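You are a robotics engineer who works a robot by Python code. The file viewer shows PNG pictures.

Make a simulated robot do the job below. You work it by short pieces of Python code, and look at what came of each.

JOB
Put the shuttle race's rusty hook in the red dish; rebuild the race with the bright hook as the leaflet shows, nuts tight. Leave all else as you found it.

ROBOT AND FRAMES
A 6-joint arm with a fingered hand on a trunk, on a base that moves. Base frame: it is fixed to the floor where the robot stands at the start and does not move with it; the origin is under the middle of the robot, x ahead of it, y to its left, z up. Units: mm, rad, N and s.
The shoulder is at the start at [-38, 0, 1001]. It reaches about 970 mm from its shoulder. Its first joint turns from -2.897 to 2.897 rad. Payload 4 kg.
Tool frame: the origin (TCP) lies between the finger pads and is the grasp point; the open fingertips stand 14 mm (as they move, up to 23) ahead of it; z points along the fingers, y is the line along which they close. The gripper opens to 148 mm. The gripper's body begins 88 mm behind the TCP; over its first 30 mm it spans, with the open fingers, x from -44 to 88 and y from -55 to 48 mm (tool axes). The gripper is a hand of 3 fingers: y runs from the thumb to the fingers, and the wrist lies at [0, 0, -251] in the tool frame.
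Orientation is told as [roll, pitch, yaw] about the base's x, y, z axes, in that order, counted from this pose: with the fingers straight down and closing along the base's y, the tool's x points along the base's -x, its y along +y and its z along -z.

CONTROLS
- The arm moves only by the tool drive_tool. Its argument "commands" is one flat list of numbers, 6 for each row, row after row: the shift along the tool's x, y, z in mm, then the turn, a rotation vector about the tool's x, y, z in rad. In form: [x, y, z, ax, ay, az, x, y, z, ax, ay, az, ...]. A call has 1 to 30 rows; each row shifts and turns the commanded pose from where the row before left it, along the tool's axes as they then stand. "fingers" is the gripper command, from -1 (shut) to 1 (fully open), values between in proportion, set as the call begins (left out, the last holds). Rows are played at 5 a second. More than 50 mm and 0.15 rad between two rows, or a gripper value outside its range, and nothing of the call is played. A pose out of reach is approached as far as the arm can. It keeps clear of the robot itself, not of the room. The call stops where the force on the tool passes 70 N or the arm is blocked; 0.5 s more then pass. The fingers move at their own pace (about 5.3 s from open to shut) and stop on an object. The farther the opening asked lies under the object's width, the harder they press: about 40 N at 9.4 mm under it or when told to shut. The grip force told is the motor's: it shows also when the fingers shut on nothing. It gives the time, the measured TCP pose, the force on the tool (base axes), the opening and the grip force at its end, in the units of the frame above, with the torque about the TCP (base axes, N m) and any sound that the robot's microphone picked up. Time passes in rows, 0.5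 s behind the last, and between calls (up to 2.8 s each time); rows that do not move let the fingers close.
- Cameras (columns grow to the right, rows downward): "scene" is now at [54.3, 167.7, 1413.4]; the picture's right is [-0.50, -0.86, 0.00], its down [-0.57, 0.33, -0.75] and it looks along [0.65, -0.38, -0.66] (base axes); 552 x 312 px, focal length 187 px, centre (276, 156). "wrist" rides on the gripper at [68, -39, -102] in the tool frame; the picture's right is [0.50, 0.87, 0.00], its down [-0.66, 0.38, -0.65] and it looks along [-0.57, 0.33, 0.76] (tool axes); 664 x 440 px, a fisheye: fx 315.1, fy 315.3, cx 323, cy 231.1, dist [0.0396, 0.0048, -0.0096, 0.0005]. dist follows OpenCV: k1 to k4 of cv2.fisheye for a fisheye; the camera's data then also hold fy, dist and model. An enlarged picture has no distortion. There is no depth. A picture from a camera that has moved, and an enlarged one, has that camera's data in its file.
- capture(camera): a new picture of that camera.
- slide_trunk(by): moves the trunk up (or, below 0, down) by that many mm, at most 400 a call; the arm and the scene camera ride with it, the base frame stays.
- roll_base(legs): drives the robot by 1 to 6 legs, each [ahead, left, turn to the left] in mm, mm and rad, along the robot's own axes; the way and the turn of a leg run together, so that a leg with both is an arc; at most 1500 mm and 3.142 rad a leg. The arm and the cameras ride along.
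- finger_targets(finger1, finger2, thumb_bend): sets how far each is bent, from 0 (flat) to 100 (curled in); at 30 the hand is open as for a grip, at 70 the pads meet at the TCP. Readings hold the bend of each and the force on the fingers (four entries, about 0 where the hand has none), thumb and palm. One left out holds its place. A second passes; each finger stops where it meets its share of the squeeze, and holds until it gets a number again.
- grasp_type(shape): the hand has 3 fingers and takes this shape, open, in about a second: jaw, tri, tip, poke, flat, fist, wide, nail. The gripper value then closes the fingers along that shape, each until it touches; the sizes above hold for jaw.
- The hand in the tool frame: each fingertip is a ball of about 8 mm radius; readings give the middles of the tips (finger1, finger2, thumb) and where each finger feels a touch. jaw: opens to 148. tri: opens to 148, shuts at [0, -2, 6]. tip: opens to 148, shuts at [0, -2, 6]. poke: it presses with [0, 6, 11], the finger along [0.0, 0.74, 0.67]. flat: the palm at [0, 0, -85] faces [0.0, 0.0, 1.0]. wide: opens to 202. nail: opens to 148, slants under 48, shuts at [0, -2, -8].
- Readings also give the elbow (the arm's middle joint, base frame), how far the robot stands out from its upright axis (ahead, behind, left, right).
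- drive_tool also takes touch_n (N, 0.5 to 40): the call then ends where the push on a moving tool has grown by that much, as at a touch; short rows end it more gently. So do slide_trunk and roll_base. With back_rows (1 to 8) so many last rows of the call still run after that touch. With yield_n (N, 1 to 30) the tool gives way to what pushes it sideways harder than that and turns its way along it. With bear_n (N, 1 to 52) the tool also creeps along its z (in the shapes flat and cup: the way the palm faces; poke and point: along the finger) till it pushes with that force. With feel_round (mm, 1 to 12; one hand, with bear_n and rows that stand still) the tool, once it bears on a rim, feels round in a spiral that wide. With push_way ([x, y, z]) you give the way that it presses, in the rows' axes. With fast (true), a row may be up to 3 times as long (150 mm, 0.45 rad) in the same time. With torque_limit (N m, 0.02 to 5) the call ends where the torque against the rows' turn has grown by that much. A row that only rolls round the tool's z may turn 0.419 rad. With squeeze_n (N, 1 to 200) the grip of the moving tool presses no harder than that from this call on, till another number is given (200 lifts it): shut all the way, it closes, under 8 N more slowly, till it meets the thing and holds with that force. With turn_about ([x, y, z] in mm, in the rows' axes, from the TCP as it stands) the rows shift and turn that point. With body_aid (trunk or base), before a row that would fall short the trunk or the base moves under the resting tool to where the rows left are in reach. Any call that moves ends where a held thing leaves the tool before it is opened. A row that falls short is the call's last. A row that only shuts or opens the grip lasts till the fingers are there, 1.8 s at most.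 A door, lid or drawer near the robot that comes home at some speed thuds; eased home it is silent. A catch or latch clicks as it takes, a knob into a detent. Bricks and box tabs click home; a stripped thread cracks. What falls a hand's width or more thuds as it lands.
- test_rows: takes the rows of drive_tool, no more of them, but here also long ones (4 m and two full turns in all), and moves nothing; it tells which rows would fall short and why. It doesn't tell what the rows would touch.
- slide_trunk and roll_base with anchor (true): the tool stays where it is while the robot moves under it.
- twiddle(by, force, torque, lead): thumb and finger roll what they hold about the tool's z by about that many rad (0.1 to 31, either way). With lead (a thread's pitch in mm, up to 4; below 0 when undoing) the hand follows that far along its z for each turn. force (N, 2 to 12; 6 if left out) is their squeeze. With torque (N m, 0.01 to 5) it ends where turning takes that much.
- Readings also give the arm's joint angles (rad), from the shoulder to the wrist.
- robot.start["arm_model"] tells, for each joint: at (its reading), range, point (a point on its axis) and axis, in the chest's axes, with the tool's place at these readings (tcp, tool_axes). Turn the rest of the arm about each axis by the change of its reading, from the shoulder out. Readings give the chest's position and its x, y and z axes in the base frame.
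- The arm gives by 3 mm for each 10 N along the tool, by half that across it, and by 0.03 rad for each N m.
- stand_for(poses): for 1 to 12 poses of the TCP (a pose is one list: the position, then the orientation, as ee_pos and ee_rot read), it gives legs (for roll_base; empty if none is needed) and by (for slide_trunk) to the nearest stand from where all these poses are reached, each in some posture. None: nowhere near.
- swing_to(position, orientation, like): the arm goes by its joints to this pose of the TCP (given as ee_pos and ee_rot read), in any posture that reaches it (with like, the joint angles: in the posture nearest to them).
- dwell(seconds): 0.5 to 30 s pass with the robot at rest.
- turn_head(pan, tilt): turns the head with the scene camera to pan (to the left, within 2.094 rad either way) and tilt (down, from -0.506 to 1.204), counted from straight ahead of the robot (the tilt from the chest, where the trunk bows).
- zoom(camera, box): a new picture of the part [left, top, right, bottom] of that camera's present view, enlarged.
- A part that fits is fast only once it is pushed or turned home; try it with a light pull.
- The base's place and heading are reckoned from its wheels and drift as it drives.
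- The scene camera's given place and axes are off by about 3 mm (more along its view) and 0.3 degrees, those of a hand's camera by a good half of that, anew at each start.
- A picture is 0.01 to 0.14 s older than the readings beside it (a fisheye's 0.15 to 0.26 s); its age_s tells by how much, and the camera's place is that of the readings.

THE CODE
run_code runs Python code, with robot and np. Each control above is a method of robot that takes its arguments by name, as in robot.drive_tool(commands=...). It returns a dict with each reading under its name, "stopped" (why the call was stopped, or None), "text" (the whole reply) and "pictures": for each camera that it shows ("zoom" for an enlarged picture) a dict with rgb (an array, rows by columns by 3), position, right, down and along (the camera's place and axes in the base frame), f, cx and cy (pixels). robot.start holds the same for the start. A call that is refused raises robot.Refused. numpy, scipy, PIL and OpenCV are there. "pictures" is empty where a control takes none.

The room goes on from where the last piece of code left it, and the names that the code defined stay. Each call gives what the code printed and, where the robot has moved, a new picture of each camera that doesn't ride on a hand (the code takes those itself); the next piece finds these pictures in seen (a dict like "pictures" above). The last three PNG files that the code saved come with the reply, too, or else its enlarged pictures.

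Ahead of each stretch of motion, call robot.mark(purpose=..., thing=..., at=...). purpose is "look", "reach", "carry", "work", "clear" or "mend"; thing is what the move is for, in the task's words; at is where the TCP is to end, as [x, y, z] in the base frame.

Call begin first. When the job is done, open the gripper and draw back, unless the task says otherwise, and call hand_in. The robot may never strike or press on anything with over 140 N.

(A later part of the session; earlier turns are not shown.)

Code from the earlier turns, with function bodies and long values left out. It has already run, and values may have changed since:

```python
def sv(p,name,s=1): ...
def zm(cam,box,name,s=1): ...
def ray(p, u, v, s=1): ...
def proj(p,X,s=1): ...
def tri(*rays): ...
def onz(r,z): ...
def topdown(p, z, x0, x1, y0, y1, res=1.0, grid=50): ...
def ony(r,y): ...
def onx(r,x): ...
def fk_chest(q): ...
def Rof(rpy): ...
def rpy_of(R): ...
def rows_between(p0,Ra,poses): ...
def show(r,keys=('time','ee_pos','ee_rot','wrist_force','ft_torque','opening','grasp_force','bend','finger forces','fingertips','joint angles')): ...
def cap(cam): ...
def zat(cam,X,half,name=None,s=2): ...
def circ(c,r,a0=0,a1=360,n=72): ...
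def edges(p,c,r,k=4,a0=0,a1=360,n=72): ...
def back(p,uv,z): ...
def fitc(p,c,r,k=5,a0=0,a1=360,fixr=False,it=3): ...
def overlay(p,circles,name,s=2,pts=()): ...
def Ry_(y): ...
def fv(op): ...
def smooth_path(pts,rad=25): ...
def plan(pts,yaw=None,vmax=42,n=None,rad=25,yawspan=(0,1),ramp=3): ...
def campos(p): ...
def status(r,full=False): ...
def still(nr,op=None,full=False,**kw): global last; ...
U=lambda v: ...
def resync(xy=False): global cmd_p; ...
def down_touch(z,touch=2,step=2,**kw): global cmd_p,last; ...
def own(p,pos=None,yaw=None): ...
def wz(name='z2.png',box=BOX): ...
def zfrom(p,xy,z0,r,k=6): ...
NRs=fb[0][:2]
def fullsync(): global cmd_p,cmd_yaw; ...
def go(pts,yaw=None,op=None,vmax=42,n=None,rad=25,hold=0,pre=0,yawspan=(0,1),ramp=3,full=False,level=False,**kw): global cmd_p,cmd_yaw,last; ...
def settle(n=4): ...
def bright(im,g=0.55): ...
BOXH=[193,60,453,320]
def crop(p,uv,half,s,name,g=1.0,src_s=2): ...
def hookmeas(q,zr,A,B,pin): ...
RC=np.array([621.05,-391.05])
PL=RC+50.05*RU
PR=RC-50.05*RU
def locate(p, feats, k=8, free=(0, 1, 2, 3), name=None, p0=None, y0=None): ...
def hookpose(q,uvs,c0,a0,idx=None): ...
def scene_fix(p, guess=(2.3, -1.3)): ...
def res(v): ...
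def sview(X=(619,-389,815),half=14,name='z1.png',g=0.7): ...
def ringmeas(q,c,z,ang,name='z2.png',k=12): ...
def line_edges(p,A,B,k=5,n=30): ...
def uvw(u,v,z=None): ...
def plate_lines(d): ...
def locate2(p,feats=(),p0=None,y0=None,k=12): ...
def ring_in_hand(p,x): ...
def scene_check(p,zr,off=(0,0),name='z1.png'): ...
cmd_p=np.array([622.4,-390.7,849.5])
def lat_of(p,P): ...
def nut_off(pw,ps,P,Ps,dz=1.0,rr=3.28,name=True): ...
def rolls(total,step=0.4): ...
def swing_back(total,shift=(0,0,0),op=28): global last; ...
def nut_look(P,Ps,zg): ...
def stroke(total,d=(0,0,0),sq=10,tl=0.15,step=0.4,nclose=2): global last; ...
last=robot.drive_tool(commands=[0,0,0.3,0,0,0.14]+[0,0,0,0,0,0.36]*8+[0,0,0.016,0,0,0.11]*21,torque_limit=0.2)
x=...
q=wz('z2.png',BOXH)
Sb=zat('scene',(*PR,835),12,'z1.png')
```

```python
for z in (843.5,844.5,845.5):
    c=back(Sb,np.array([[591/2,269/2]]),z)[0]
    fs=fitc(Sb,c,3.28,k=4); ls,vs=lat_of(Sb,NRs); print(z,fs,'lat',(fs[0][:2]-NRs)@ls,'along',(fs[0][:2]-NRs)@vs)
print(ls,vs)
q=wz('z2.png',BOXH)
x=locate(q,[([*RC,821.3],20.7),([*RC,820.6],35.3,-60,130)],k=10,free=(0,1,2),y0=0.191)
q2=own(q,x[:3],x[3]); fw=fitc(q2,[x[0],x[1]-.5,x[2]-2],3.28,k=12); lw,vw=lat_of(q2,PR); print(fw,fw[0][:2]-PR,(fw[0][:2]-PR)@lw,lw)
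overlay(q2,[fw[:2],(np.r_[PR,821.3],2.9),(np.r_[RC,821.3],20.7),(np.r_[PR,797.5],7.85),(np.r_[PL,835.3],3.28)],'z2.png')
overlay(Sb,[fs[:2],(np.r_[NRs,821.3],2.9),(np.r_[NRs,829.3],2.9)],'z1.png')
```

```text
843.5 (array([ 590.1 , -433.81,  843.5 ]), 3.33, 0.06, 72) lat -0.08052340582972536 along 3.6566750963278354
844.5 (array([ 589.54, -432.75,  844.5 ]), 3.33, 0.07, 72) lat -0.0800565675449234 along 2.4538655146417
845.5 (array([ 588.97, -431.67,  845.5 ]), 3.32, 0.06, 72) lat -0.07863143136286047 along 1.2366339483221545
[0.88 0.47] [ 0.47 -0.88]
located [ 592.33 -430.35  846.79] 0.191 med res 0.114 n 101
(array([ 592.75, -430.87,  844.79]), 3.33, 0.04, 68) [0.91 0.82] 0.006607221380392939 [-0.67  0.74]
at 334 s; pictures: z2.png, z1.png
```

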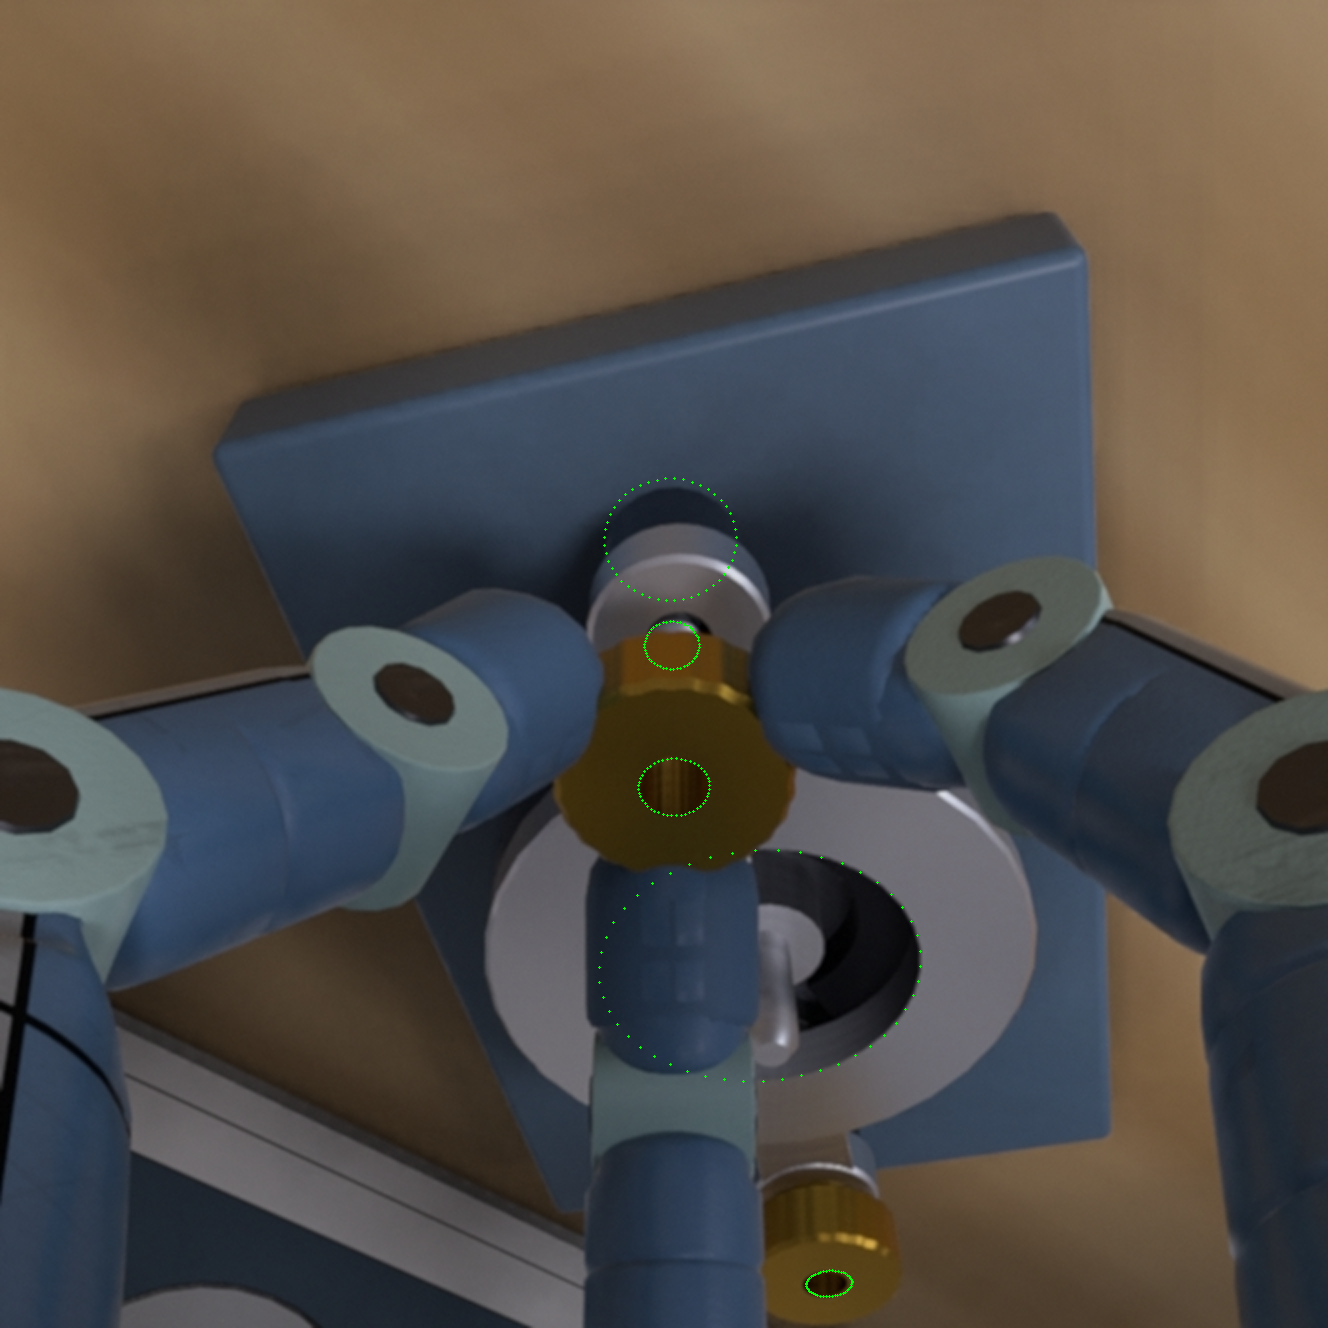

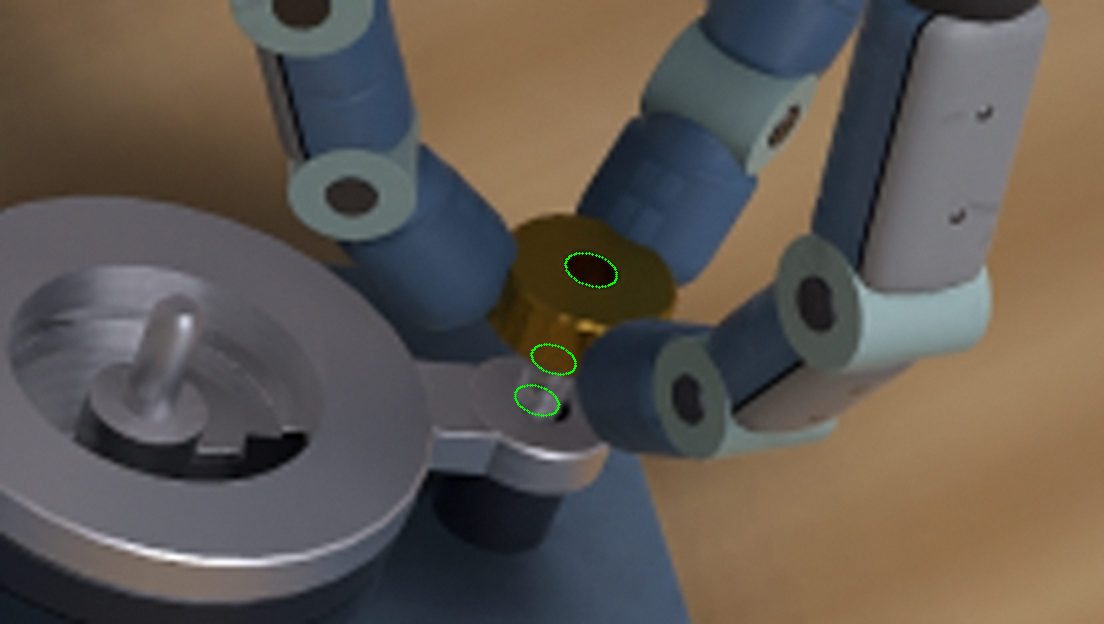

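```python
go([[cmd_p[0],cmd_p[1],837.4]],vmax=1.2,touch_n=3,hold=1)
if last['stopped']: resync()
S=sview((*PR,835),12); print(zfrom(S,NRs,838.5,3.28,k=6))
```

```text
stopped: stopped in row 12: the force on the tool changed by as much as was asked; the commanded pose now lies on the row's line, as far along as the tool got | time: 336.9 | ee_pos: [589.9, -432.4, 838.1] | ee_rot: [-0.004, 0.0, 0.195] | wrist_force: [0.0, -0.7, 1.2] | ft_torque: [0.02, 0.05, -0.01] | opening: 18.8 | grasp_force: 10.1 | bend: [65.0, 66.0, 65.0] | finger forces: [9.8, 7.1, 0.0, 0.0, 10.0, 0.1] | fingertips: [[15.0, 7.5, 5.9], [-14.2, 6.5, 5.5], [-0.1, -16.2, 4.8]] | joint angles: [0.843, 0.651, 0.0, 1.342, 0.171, 1.021, -2.688]
   touch : [[11.6, 4.4, 6.3], [-9.0, 5.2, 5.1], [0.8, -11.3, 4.4]]
   joints allow a turn about the tool's z of : [5.585, -0.175]
   stopped in row 12 : the force on the tool changed by as much as was asked; the commanded pose now lies on the row's line, as far along as the tool got
cmd [ 592.64 -431.99  837.4 ] 0.194 ee-cmd [-2.74 -0.41  0.7 ] cam-cmd [-3.13  0.93  2.52] camrot(mrad) [ -3.29   0.87 193.04]
(array([ 588.3 , -430.63,  838.38]), 3.27)
at 337 s; pictures: scene, z1.png
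```

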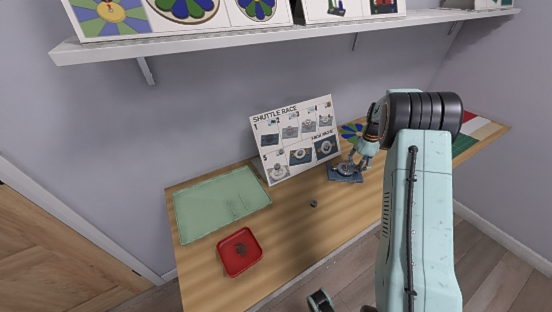

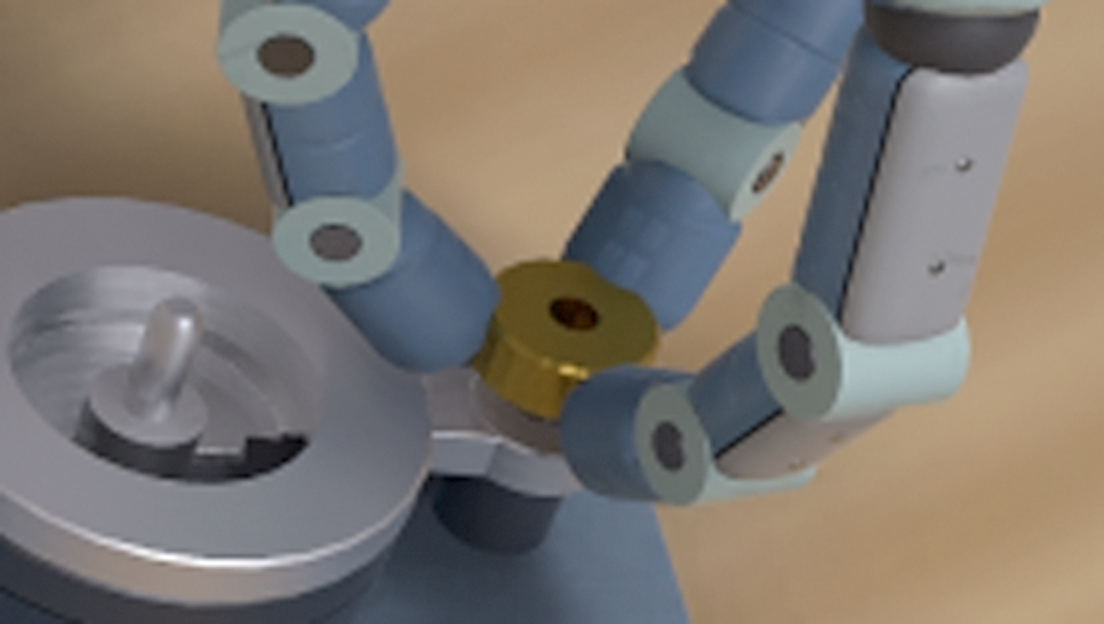

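```python
fullsync()
d,z=nut_look(PR,NRs,cmd_p[2]-0.3)
robot.mark(purpose='work',thing='right nut',at=[591.8,-431.7,837.5])
r=np.array(rolls(5.2)).reshape(-1,6); r[:,2]=r[:,5]*0.16; r[0,2]+=0.3; r[1,2]+=0.2
e=np.clip(d[:2],-1.5,1.5)
last=robot.drive_tool(commands=[float(v) for v in r.ravel()],turn_about=[float(e[0]),float(e[1]),0],torque_limit=0.15); status(last); fullsync()
S=sview((*PR,835),12)
try: print(zfrom(S,NRs,837.8,3.28,k=6))
except Exception as ex: print(ex)
```

```text
sync [ 590.81 -432.03  839.01] 0.19201975261925477
nut in tool frame [ 0.2 -0.7  0.3] (3.23, 0.01, 72) | scene (array([ 588.29, -430.64,  838.38]), 3.28)
stopped: None | time: 340.1 | ee_pos: [590.6, -432.4, 838.7] | ee_rot: [0.002, 0.005, 1.273] | wrist_force: [-1.4, 1.0, 3.2] | ft_torque: [0.0, -0.01, 0.04] | opening: 18.5 | grasp_force: 10.1 | bend: [65.0, 66.0, 65.0] | finger forces: [10.9, 7.9, 0.0, 0.1, 9.7, 0.0] | fingertips: [[15.0, 7.5, 5.9], [-14.0, 7.8, 6.2], [0.3, -17.7, 6.1]] | joint angles: [0.843, 0.653, 0.0, 1.342, 0.166, 1.019, 2.517]
   touch : [[10.4, 5.9, 6.1], [-8.9, 6.1, 5.9], [0.8, -12.7, 5.9]]
   joints allow a turn about the tool's z of : [0.349, -5.411]
cmd [ 590.81 -432.03  839.01] 0.192 ee-cmd [-0.21 -0.37 -0.31] cam-cmd [-1.24 -0.41 -2.19] camrot(mrad) [   2.26    7.1  1273.15]
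sync [ 591.18 -432.72  837.76] 1.2710769841855631
(array([ 588.39, -430.58,  837.64]), 3.3)
at 340 s; pictures: scene, z2.png, z1.png
```

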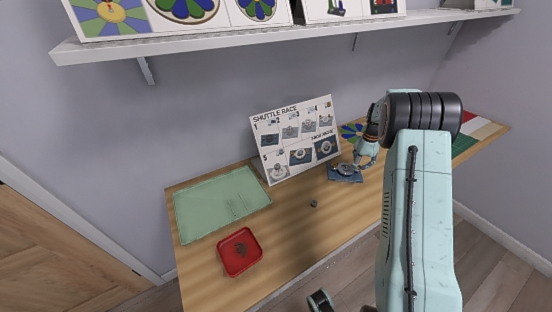

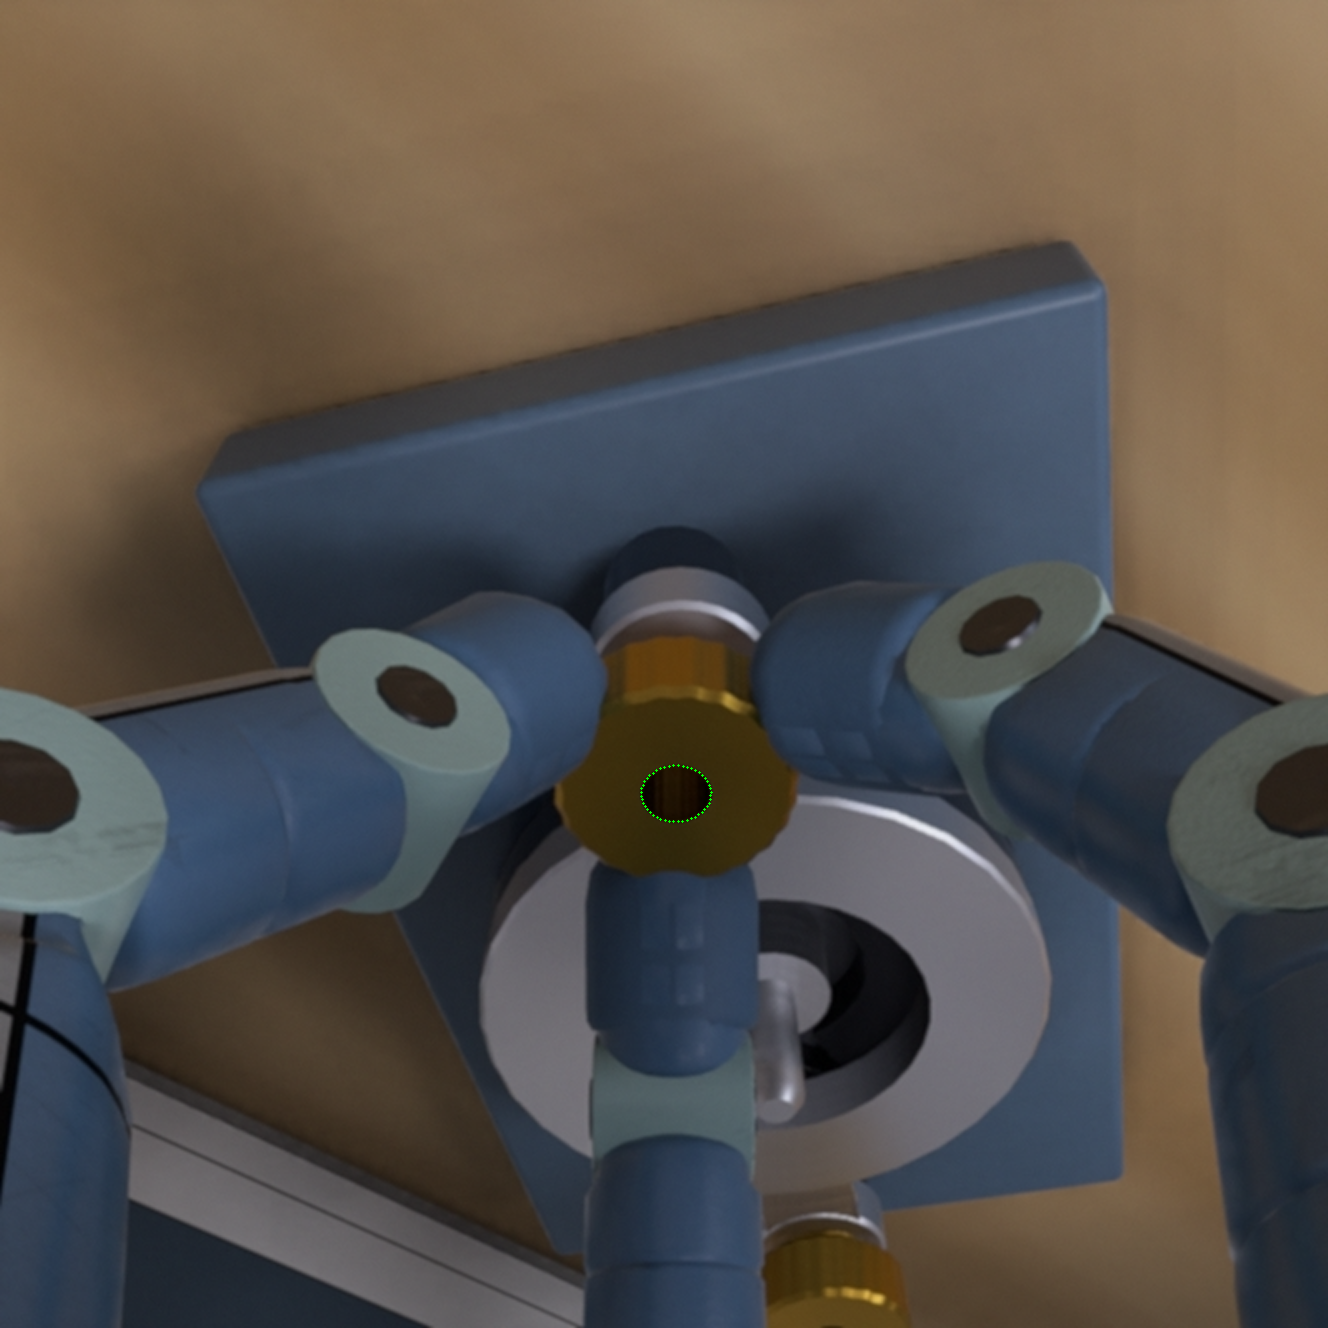

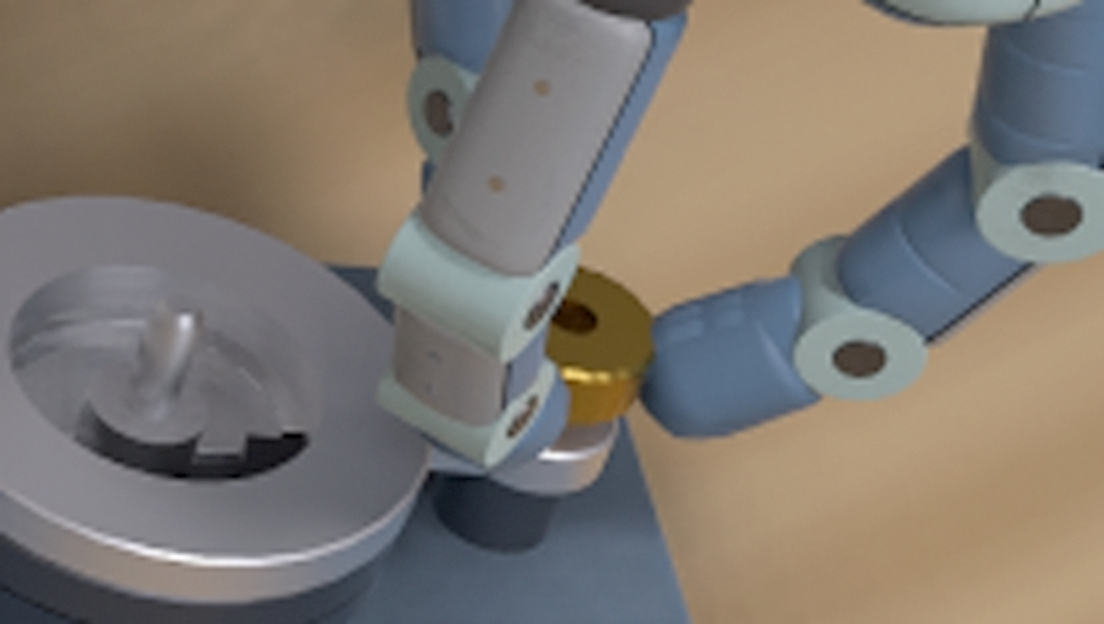

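```python
swing_back(-5.25,(0,0,-0.7))
d,z=nut_look(PR,NRs,837.6)
```

```text
stopped: None | time: 344.4 | ee_pos: [590.6, -431.9, 837.5] | ee_rot: [-0.002, 0.003, 0.245] | wrist_force: [-0.1, -0.5, -0.1] | ft_torque: [-0.01, -0.02, 0.01] | opening: 28.0 | grasp_force: 0.1 | bend: [62.0, 63.0, 62.0] | finger forces: [0.0, 0.0, 0.0, 0.0, 0.0, 0.0] | fingertips: [[18.7, 11.3, 6.0], [-18.9, 10.7, 5.7], [-0.1, -22.2, 6.2]] | joint angles: [0.843, 0.653, 0.0, 1.34, 0.168, 1.021, -2.738]
   joints allow a turn about the tool's z of : [5.76, -0.175]
cmd [ 591.18 -432.72  837.76] 1.271 ee-cmd [-0.58  0.82 -0.26] cam-cmd [-1.57 -0.72 -0.13] camrot(mrad) [ -2.77   3.95 244.18]
sync [ 591.21 -432.97  837.56] 0.242590306796072
nut in tool frame [-0.74 -0.08 -0.04] (3.26, 0.0, 72) | scene (array([ 588.38, -430.59,  837.63]), 3.27)
at 344 s; pictures: scene, z2.png, z1.png
```

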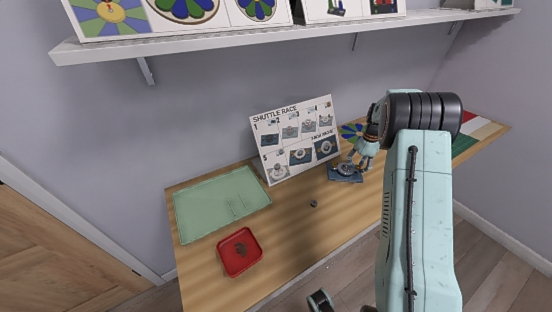

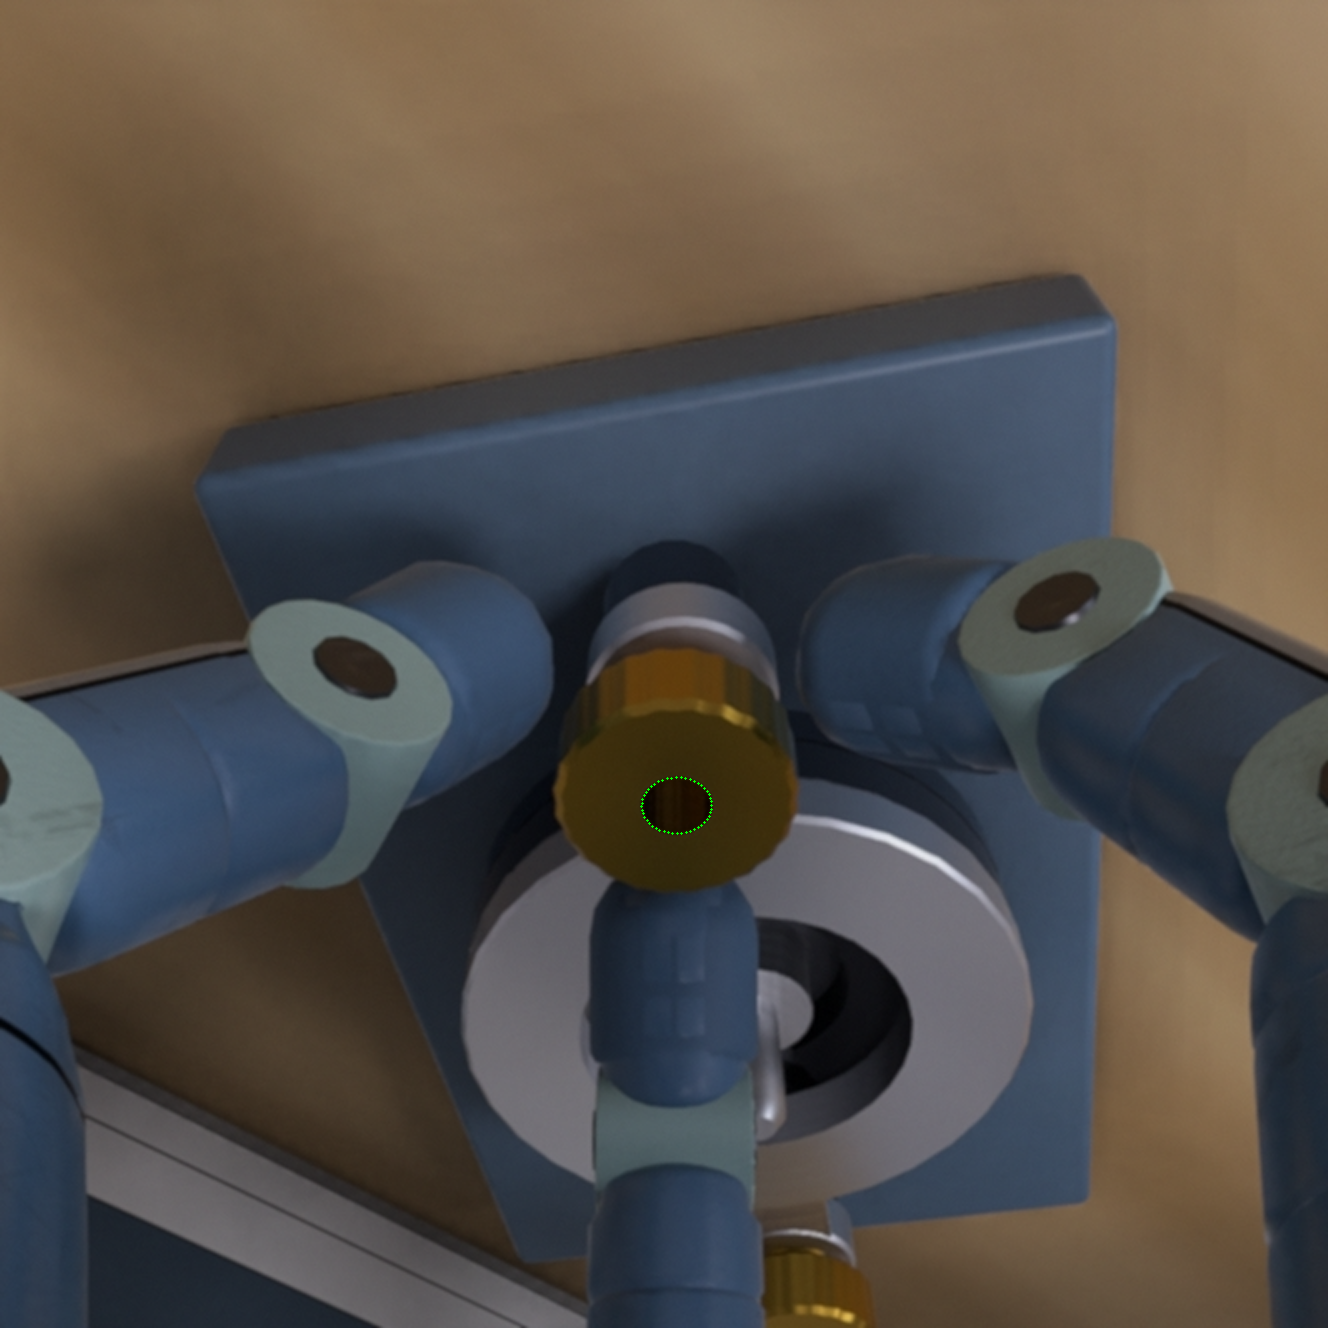

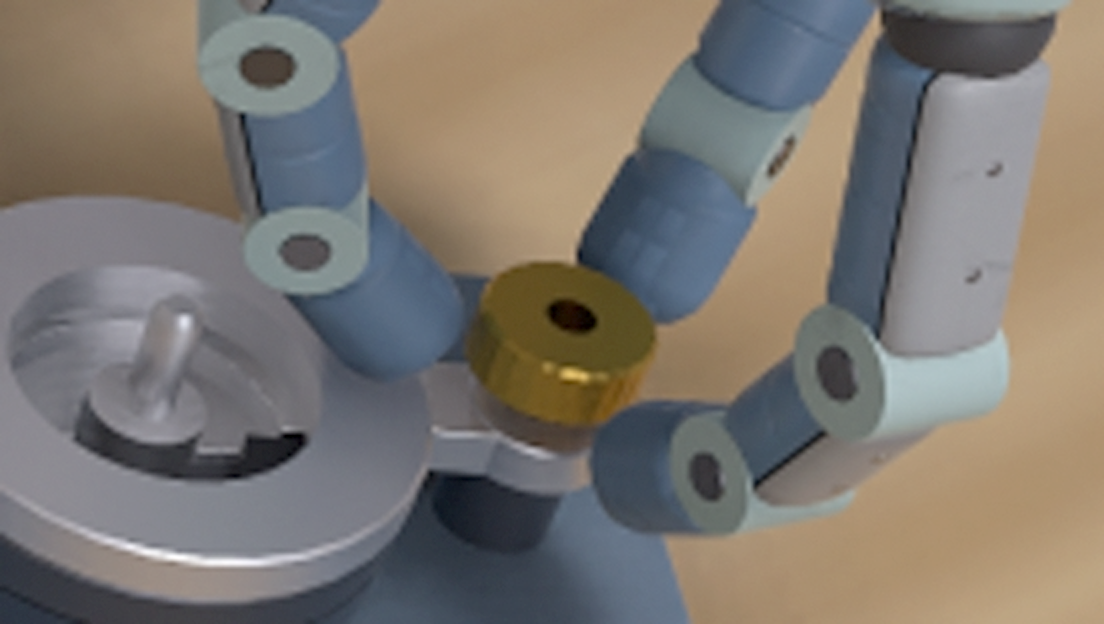

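```python
def stroke2(total,d=(0,0,0),sq=10,tl=0.15,step=0.4,nclose=2,lead=0.13):
    global last
    last=robot.drive_tool(commands=[float(d[0]),float(d[1]),float(d[2]),0,0,0]+[0.]*6*nclose,fingers=-1,squeeze_n=sq); show(last,('time','opening','grasp_force','finger forces','wrist_force','touch'))
    r=np.array(rolls(total,step)).reshape(-1,6); r[:,2]=r[:,5]*lead
    last=robot.drive_tool(commands=[float(v) for v in r.ravel()],torque_limit=tl); status(last); fullsync()
stroke2(5.45,(-0.5,0,-0.3))
if not last['stopped']:
    swing_back(-5.45,(0,0,-0.9))
    d,z=nut_look(PR,NRs,836.8)
```

```text
stopped: None | time: 345.8 | opening: 18.0 | grasp_force: 9.9 | finger forces: [8.6, 9.0, 0.0, 0.0, 8.1, 0.0] | wrist_force: [-0.1, -0.3, -0.4] | touch: [[9.3, 6.6, 5.8], [-9.9, 5.6, 6.1], [-0.1, -11.3, 5.7]]
stopped: None | time: 349.3 | ee_pos: [590.8, -432.9, 836.5] | ee_rot: [0.0, 0.002, 1.079] | wrist_force: [-0.9, -1.0, -0.1] | ft_torque: [0.01, 0.01, 0.07] | opening: 18.0 | grasp_force: 10.1 | bend: [65.0, 65.0, 65.0] | finger forces: [10.3, 8.3, 0.0, 0.0, 7.4, 0.0] | fingertips: [[14.4, 8.2, 5.5], [-14.9, 9.2, 6.3], [0.6, -16.4, 6.0]] | joint angles: [0.843, 0.656, 0.0, 1.34, 0.169, 1.019, 2.71]
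   touch : [[9.5, 5.4, 6.0], [-9.7, 6.3, 6.1], [-0.4, -10.3, 5.7]]
   joints allow a turn about the tool's z of : [0.175, -5.585]
cmd [ 591.21 -432.97  837.56] 0.243 ee-cmd [-0.41  0.07 -1.06] cam-cmd [ 0.91  0.88 -1.43] camrot(mrad) [   0.85    2.98 1077.8 ]
sync [ 592.56 -432.8   836.32] 1.0764002115106701
stopped: None | time: 353.7 | ee_pos: [588.8, -432.3, 837.7] | ee_rot: [-0.001, -0.001, 0.249] | wrist_force: [0.0, 0.2, -0.3] | ft_torque: [0.01, 0.0, -0.02] | opening: 27.2 | grasp_force: 0.1 | bend: [63.0, 62.0, 62.0] | finger forces: [0.0, 0.0, 0.1, 0.1, 0.0, 0.0] | fingertips: [[19.0, 10.5, 5.8], [-19.0, 11.3, 5.5], [-0.2, -21.8, 5.9]] | joint angles: [0.846, 0.653, 0.0, 1.344, 0.175, 1.019, -2.747]
   joints allow a turn about the tool's z of : [5.76, -0.175]
cmd [ 592.56 -432.8   836.32] 1.076 ee-cmd [-3.76  0.5   1.38] cam-cmd [-1.9   0.4   2.49] camrot(mrad) [ -2.75  -3.17 247.06]
sync [ 590.83 -432.65  838.25] 0.24602864836106683
nut in tool frame [-1.2   0.09  1.45] (3.26, 0.04, 72) | scene (array([ 588.41, -430.57,  836.79]), 3.32)
at 354 s; pictures: scene, z2.png, z1.png
```

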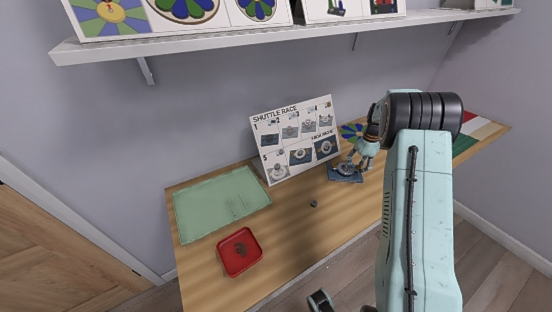

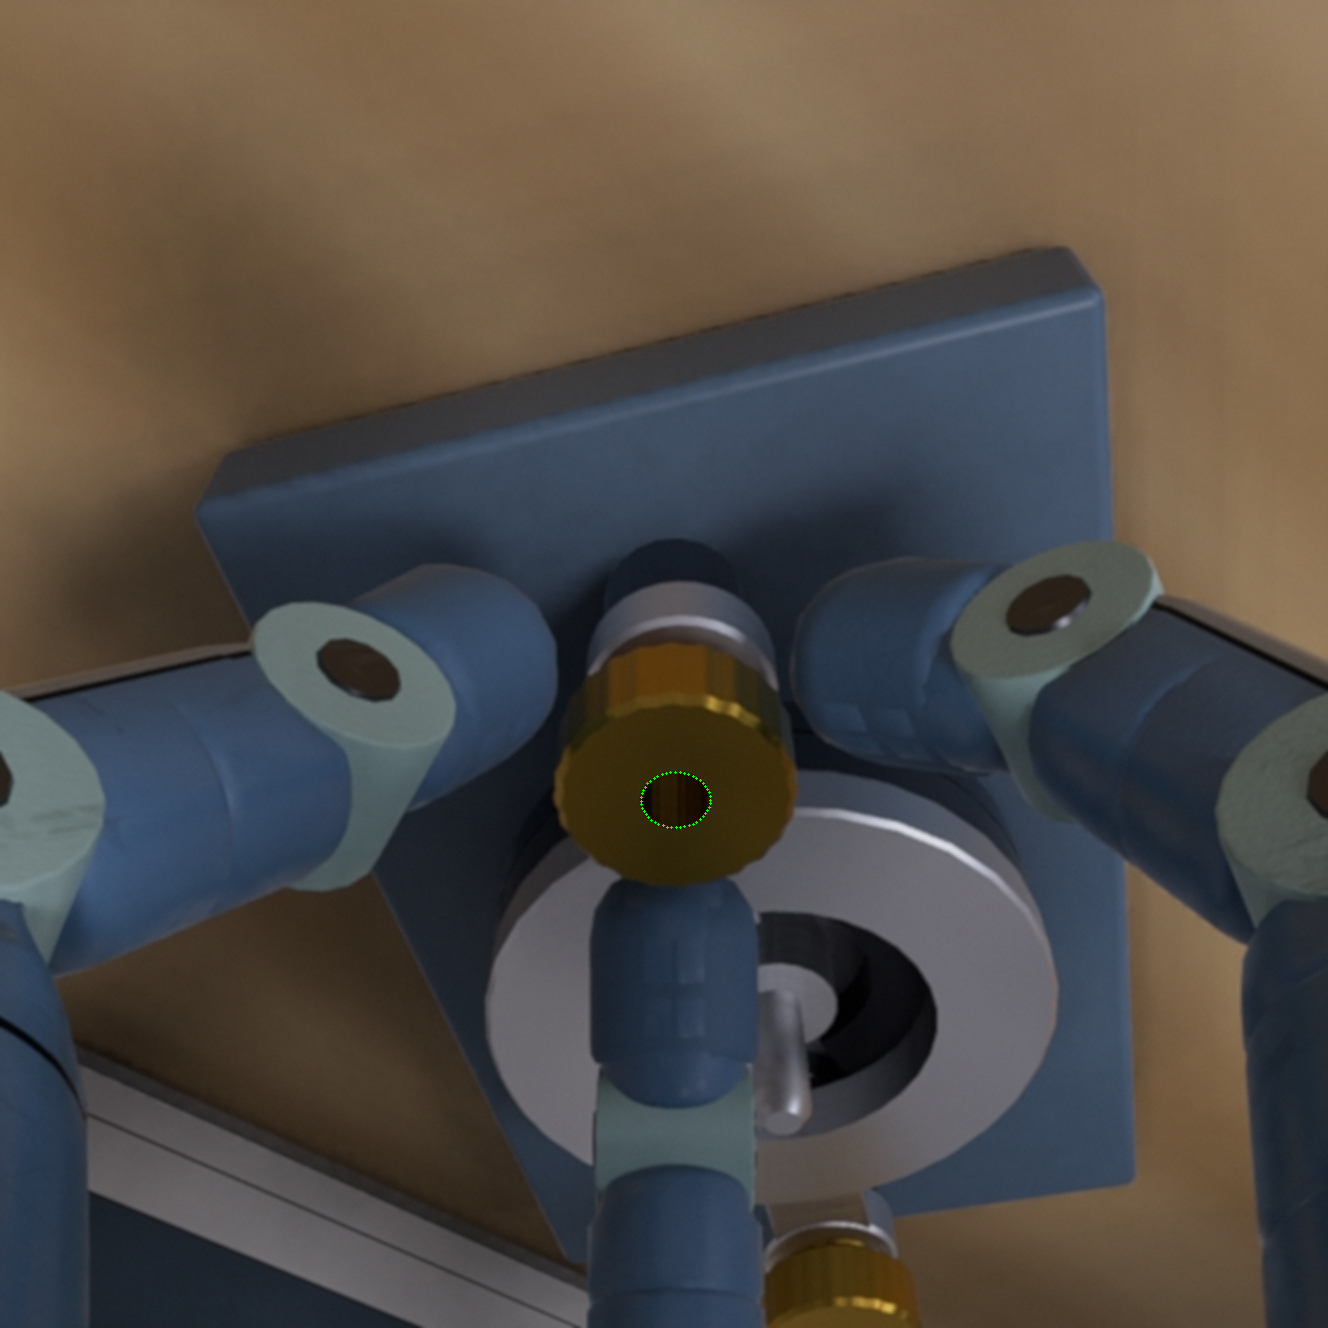

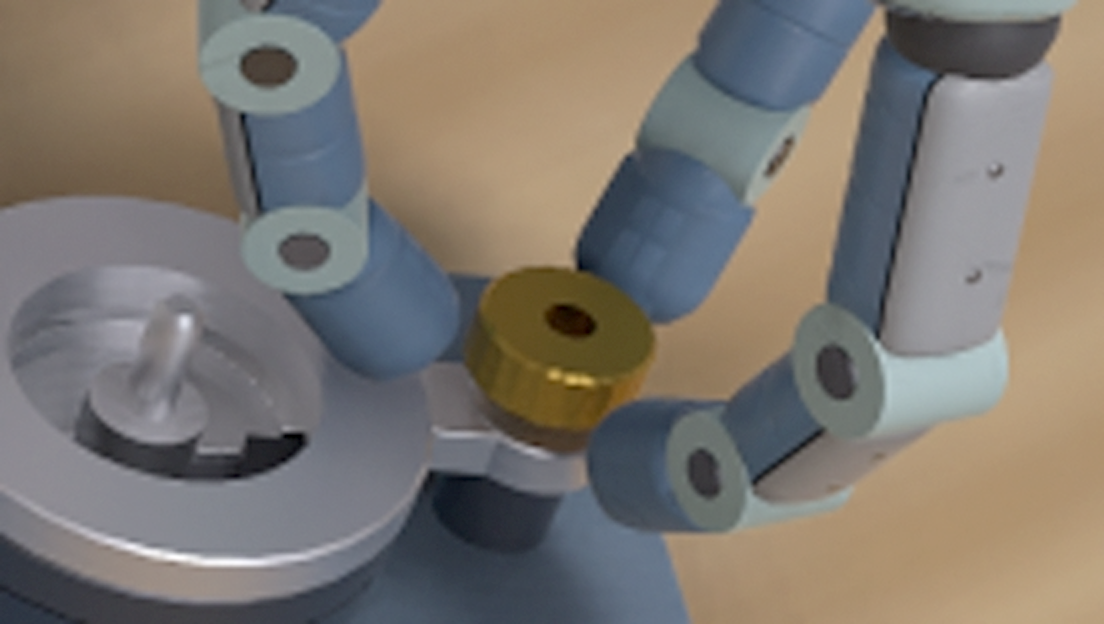

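```python
stroke2(5.45,(-0.3,0,0))
if not last['stopped']:
    swing_back(-5.45,(0,0,-0.5))
    d,z=nut_look(PR,NRs,835.95)
```

```text
stopped: None | time: 355.0 | opening: 19.7 | grasp_force: 7.2 | finger forces: [6.3, 5.6, 0.0, 0.0, 5.9, 0.0] | wrist_force: [0.5, -0.5, -0.3] | touch: [[10.1, 4.9, 5.9], [-10.2, 6.2, 5.1], [0.7, -11.6, 4.6]]
stopped: None | time: 358.5 | ee_pos: [592.2, -431.4, 836.8] | ee_rot: [-0.002, -0.001, 1.077] | wrist_force: [-0.9, -2.0, 0.1] | ft_torque: [-0.04, 0.02, 0.02] | opening: 19.2 | grasp_force: 10.0 | bend: [65.0, 66.0, 65.0] | finger forces: [9.4, 7.1, 0.0, 0.1, 9.3, 0.1] | fingertips: [[15.3, 7.1, 5.7], [-13.7, 9.1, 4.6], [-0.2, -17.3, 5.4]] | joint angles: [0.845, 0.653, 0.0, 1.346, 0.176, 1.016, 2.707]
   touch : [[11.4, 4.5, 5.6], [-9.0, 5.8, 5.1], [0.5, -10.6, 5.0]]
   joints allow a turn about the tool's z of : [0.175, -5.585]
cmd [ 590.83 -432.65  838.25] 0.246 ee-cmd [ 1.37  1.25 -1.45] cam-cmd [-0.98  0.92 -1.9 ] camrot(mrad) [  -4.24   -0.43 1077.64]
sync [ 592.12 -431.86  836.58] 1.0753180529747164
stopped: None | time: 362.9 | ee_pos: [590.0, -432.3, 836.5] | ee_rot: [-0.003, 0.003, 0.251] | wrist_force: [-1.0, -0.3, 0.9] | ft_torque: [0.0, 0.01, -0.02] | opening: 26.9 | grasp_force: 0.1 | bend: [63.0, 63.0, 63.0] | finger forces: [0.0, 0.0, 0.0, 0.1, 0.1, 0.0] | fingertips: [[19.7, 10.9, 5.5], [-18.8, 10.8, 6.0], [0.1, -22.1, 6.7]] | joint angles: [0.841, 0.653, 0.0, 1.342, 0.166, 1.018, -2.74]
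   joints allow a turn about the tool's z of : [5.76, -0.175]
cmd [ 592.12 -431.86  836.58] 1.075 ee-cmd [-2.12 -0.44 -0.08] cam-cmd [-0.65  0.09  0.3 ] camrot(mrad) [ -5.19   4.81 249.86]
sync [ 591.84 -432.34  836.69] 0.24842948329502745
nut in tool frame [ 0.66 -0.66  0.74] (3.23, 0.03, 69) | scene (array([ 588.42, -430.57,  835.96]), 3.29)
at 363 s; pictures: scene, z2.png, z1.png
```

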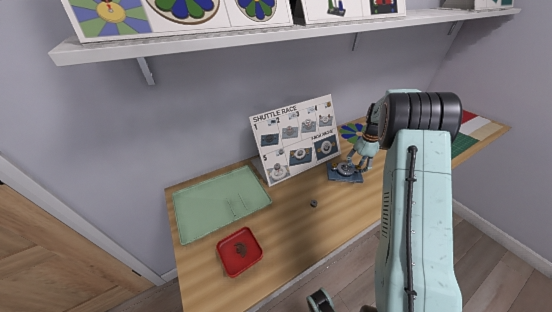

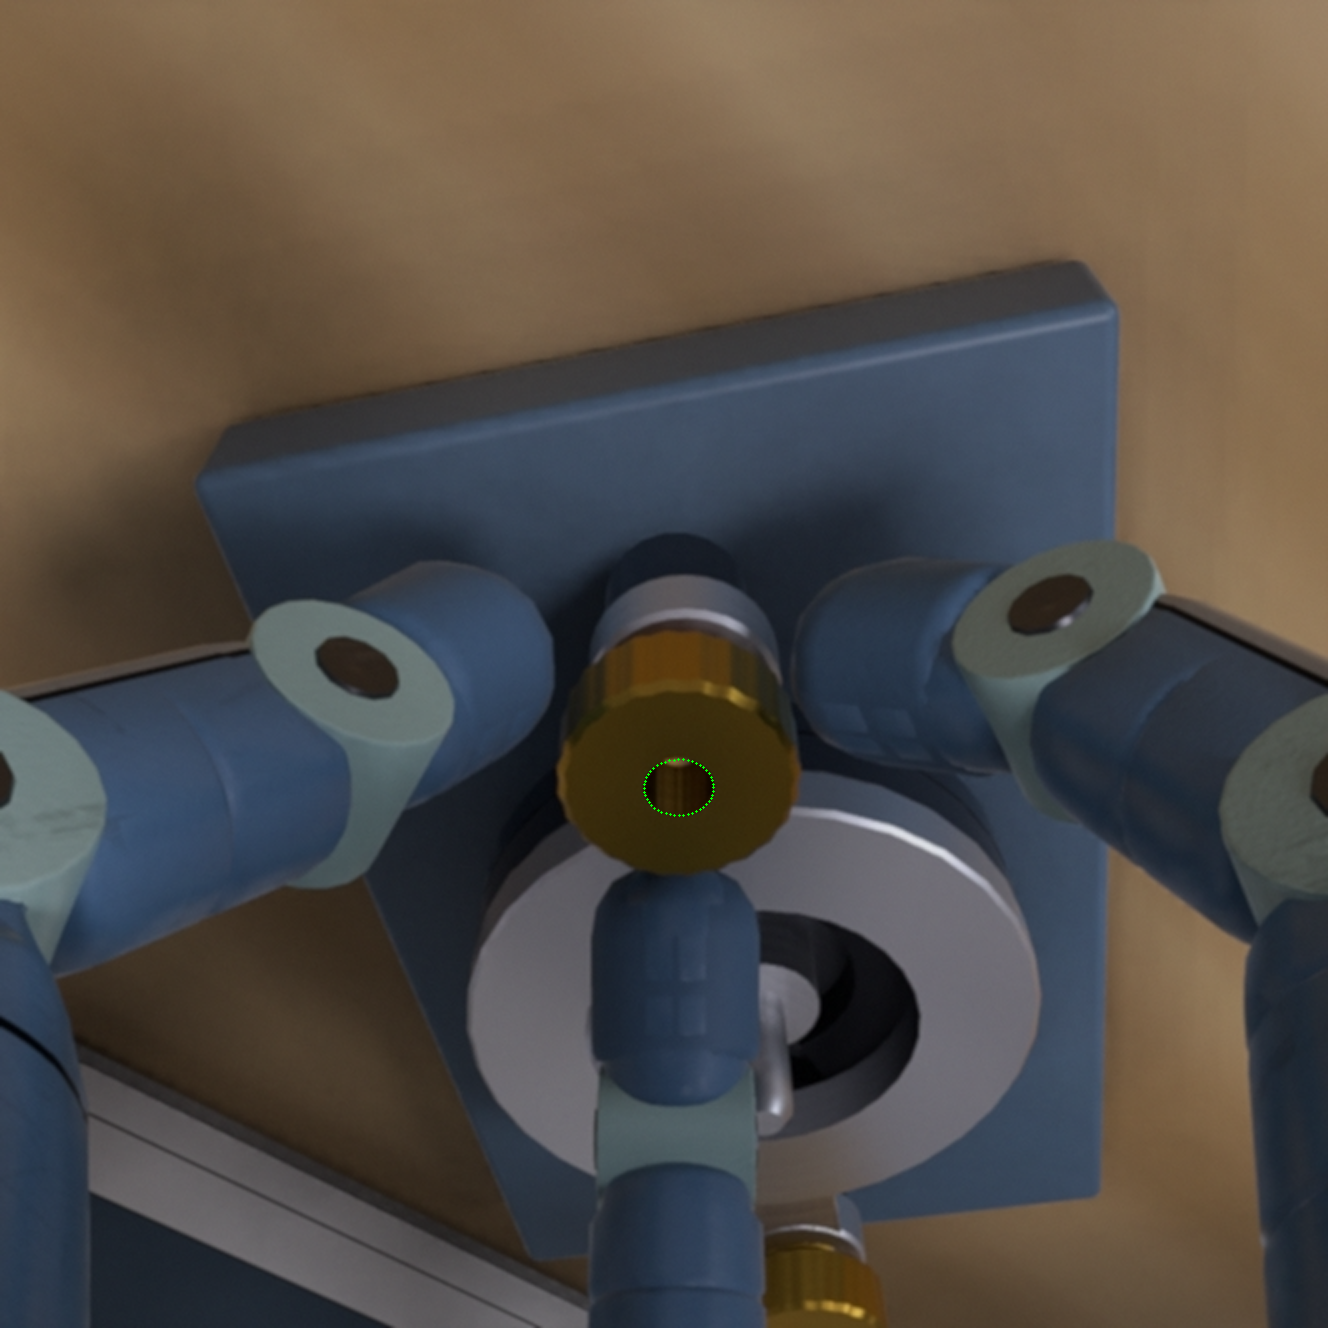

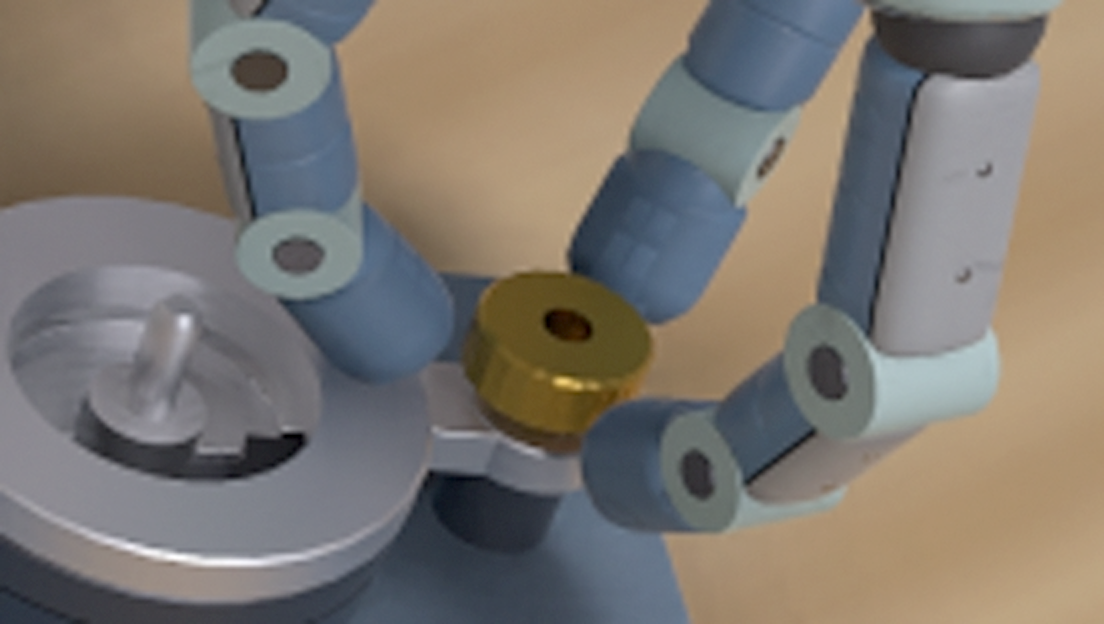

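```python
last=robot.drive_tool(commands=[0.2,-0.2,-0.7,0,0,0]+[0.]*6*3,fingers=-1,squeeze_n=20); show(last,('time','opening','grasp_force','finger forces','wrist_force','ft_torque','touch'))
an=[0.2]+[0.4]*7+[0.3,0.2]+[0.11]*17; print(sum(an),len(an))
j0=last['joint angles'][-1]
last=robot.drive_tool(commands=[float(v) for a in an for v in (0,0,a*0.1,0,0,a)],torque_limit=0.2); status(last); fullsync()
print('turned',last['joint angles'][-1]-j0)
S=sview((*RC,825),16)
S2=zat('scene',(*PR,835),12,'z2.png')
try: print(zfrom(S2,NRs,835.3,3.28,k=5))
except Exception as ex: print(ex)
```

```text
stopped: None | time: 364.5 | opening: 18.7 | grasp_force: 13.9 | finger forces: [13.5, 12.9, 0.0, 0.0, 12.4, 0.0] | wrist_force: [-1.6, 0.7, 0.1] | ft_torque: [0.0, 0.01, 0.0] | touch: [[10.3, 4.5, 4.9], [-10.5, 4.5, 5.1], [-1.4, -10.6, 5.4]]
5.37 27
stopped: stopped in row 19: the torque grew by the amount asked; the commanded pose is now the measured one | time: 369.8 | ee_pos: [592.0, -432.0, 835.1] | ee_rot: [-0.004, 0.0, 2.124] | wrist_force: [1.3, 0.6, 0.6] | ft_torque: [-0.01, -0.02, 0.23] | opening: 17.8 | grasp_force: 20.4 | bend: [66.0, 66.0, 65.0] | finger forces: [20.6, 19.7, 0.0, 0.0, 16.3, 0.1] | fingertips: [[14.7, 6.9, 6.1], [-15.1, 6.8, 4.8], [-0.9, -15.2, 5.0]] | joint angles: [0.845, 0.656, 0.0, 1.34, 0.176, 1.019, 1.66]
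   touch : [[10.8, 6.2, 5.9], [-11.8, 5.4, 5.1], [0.0, -9.1, 4.7]]
   joints allow a turn about the tool's z of : [1.222, -4.538]
   stopped in row 19 : the torque grew by the amount asked; the commanded pose is now the measured one
cmd [ 591.84 -432.34  836.69] 0.248 ee-cmd [ 0.16  0.34 -1.59] cam-cmd [-0.76  0.71 -1.11] camrot(mrad) [  -1.55    0.81 2123.93]
sync [ 592.64 -432.12  835.34] 2.1219631329004107
turned 4.395
(array([ 588.42, -430.56,  835.26]), 3.31)
at 370 s; pictures: scene, z1.png, z2.png
```

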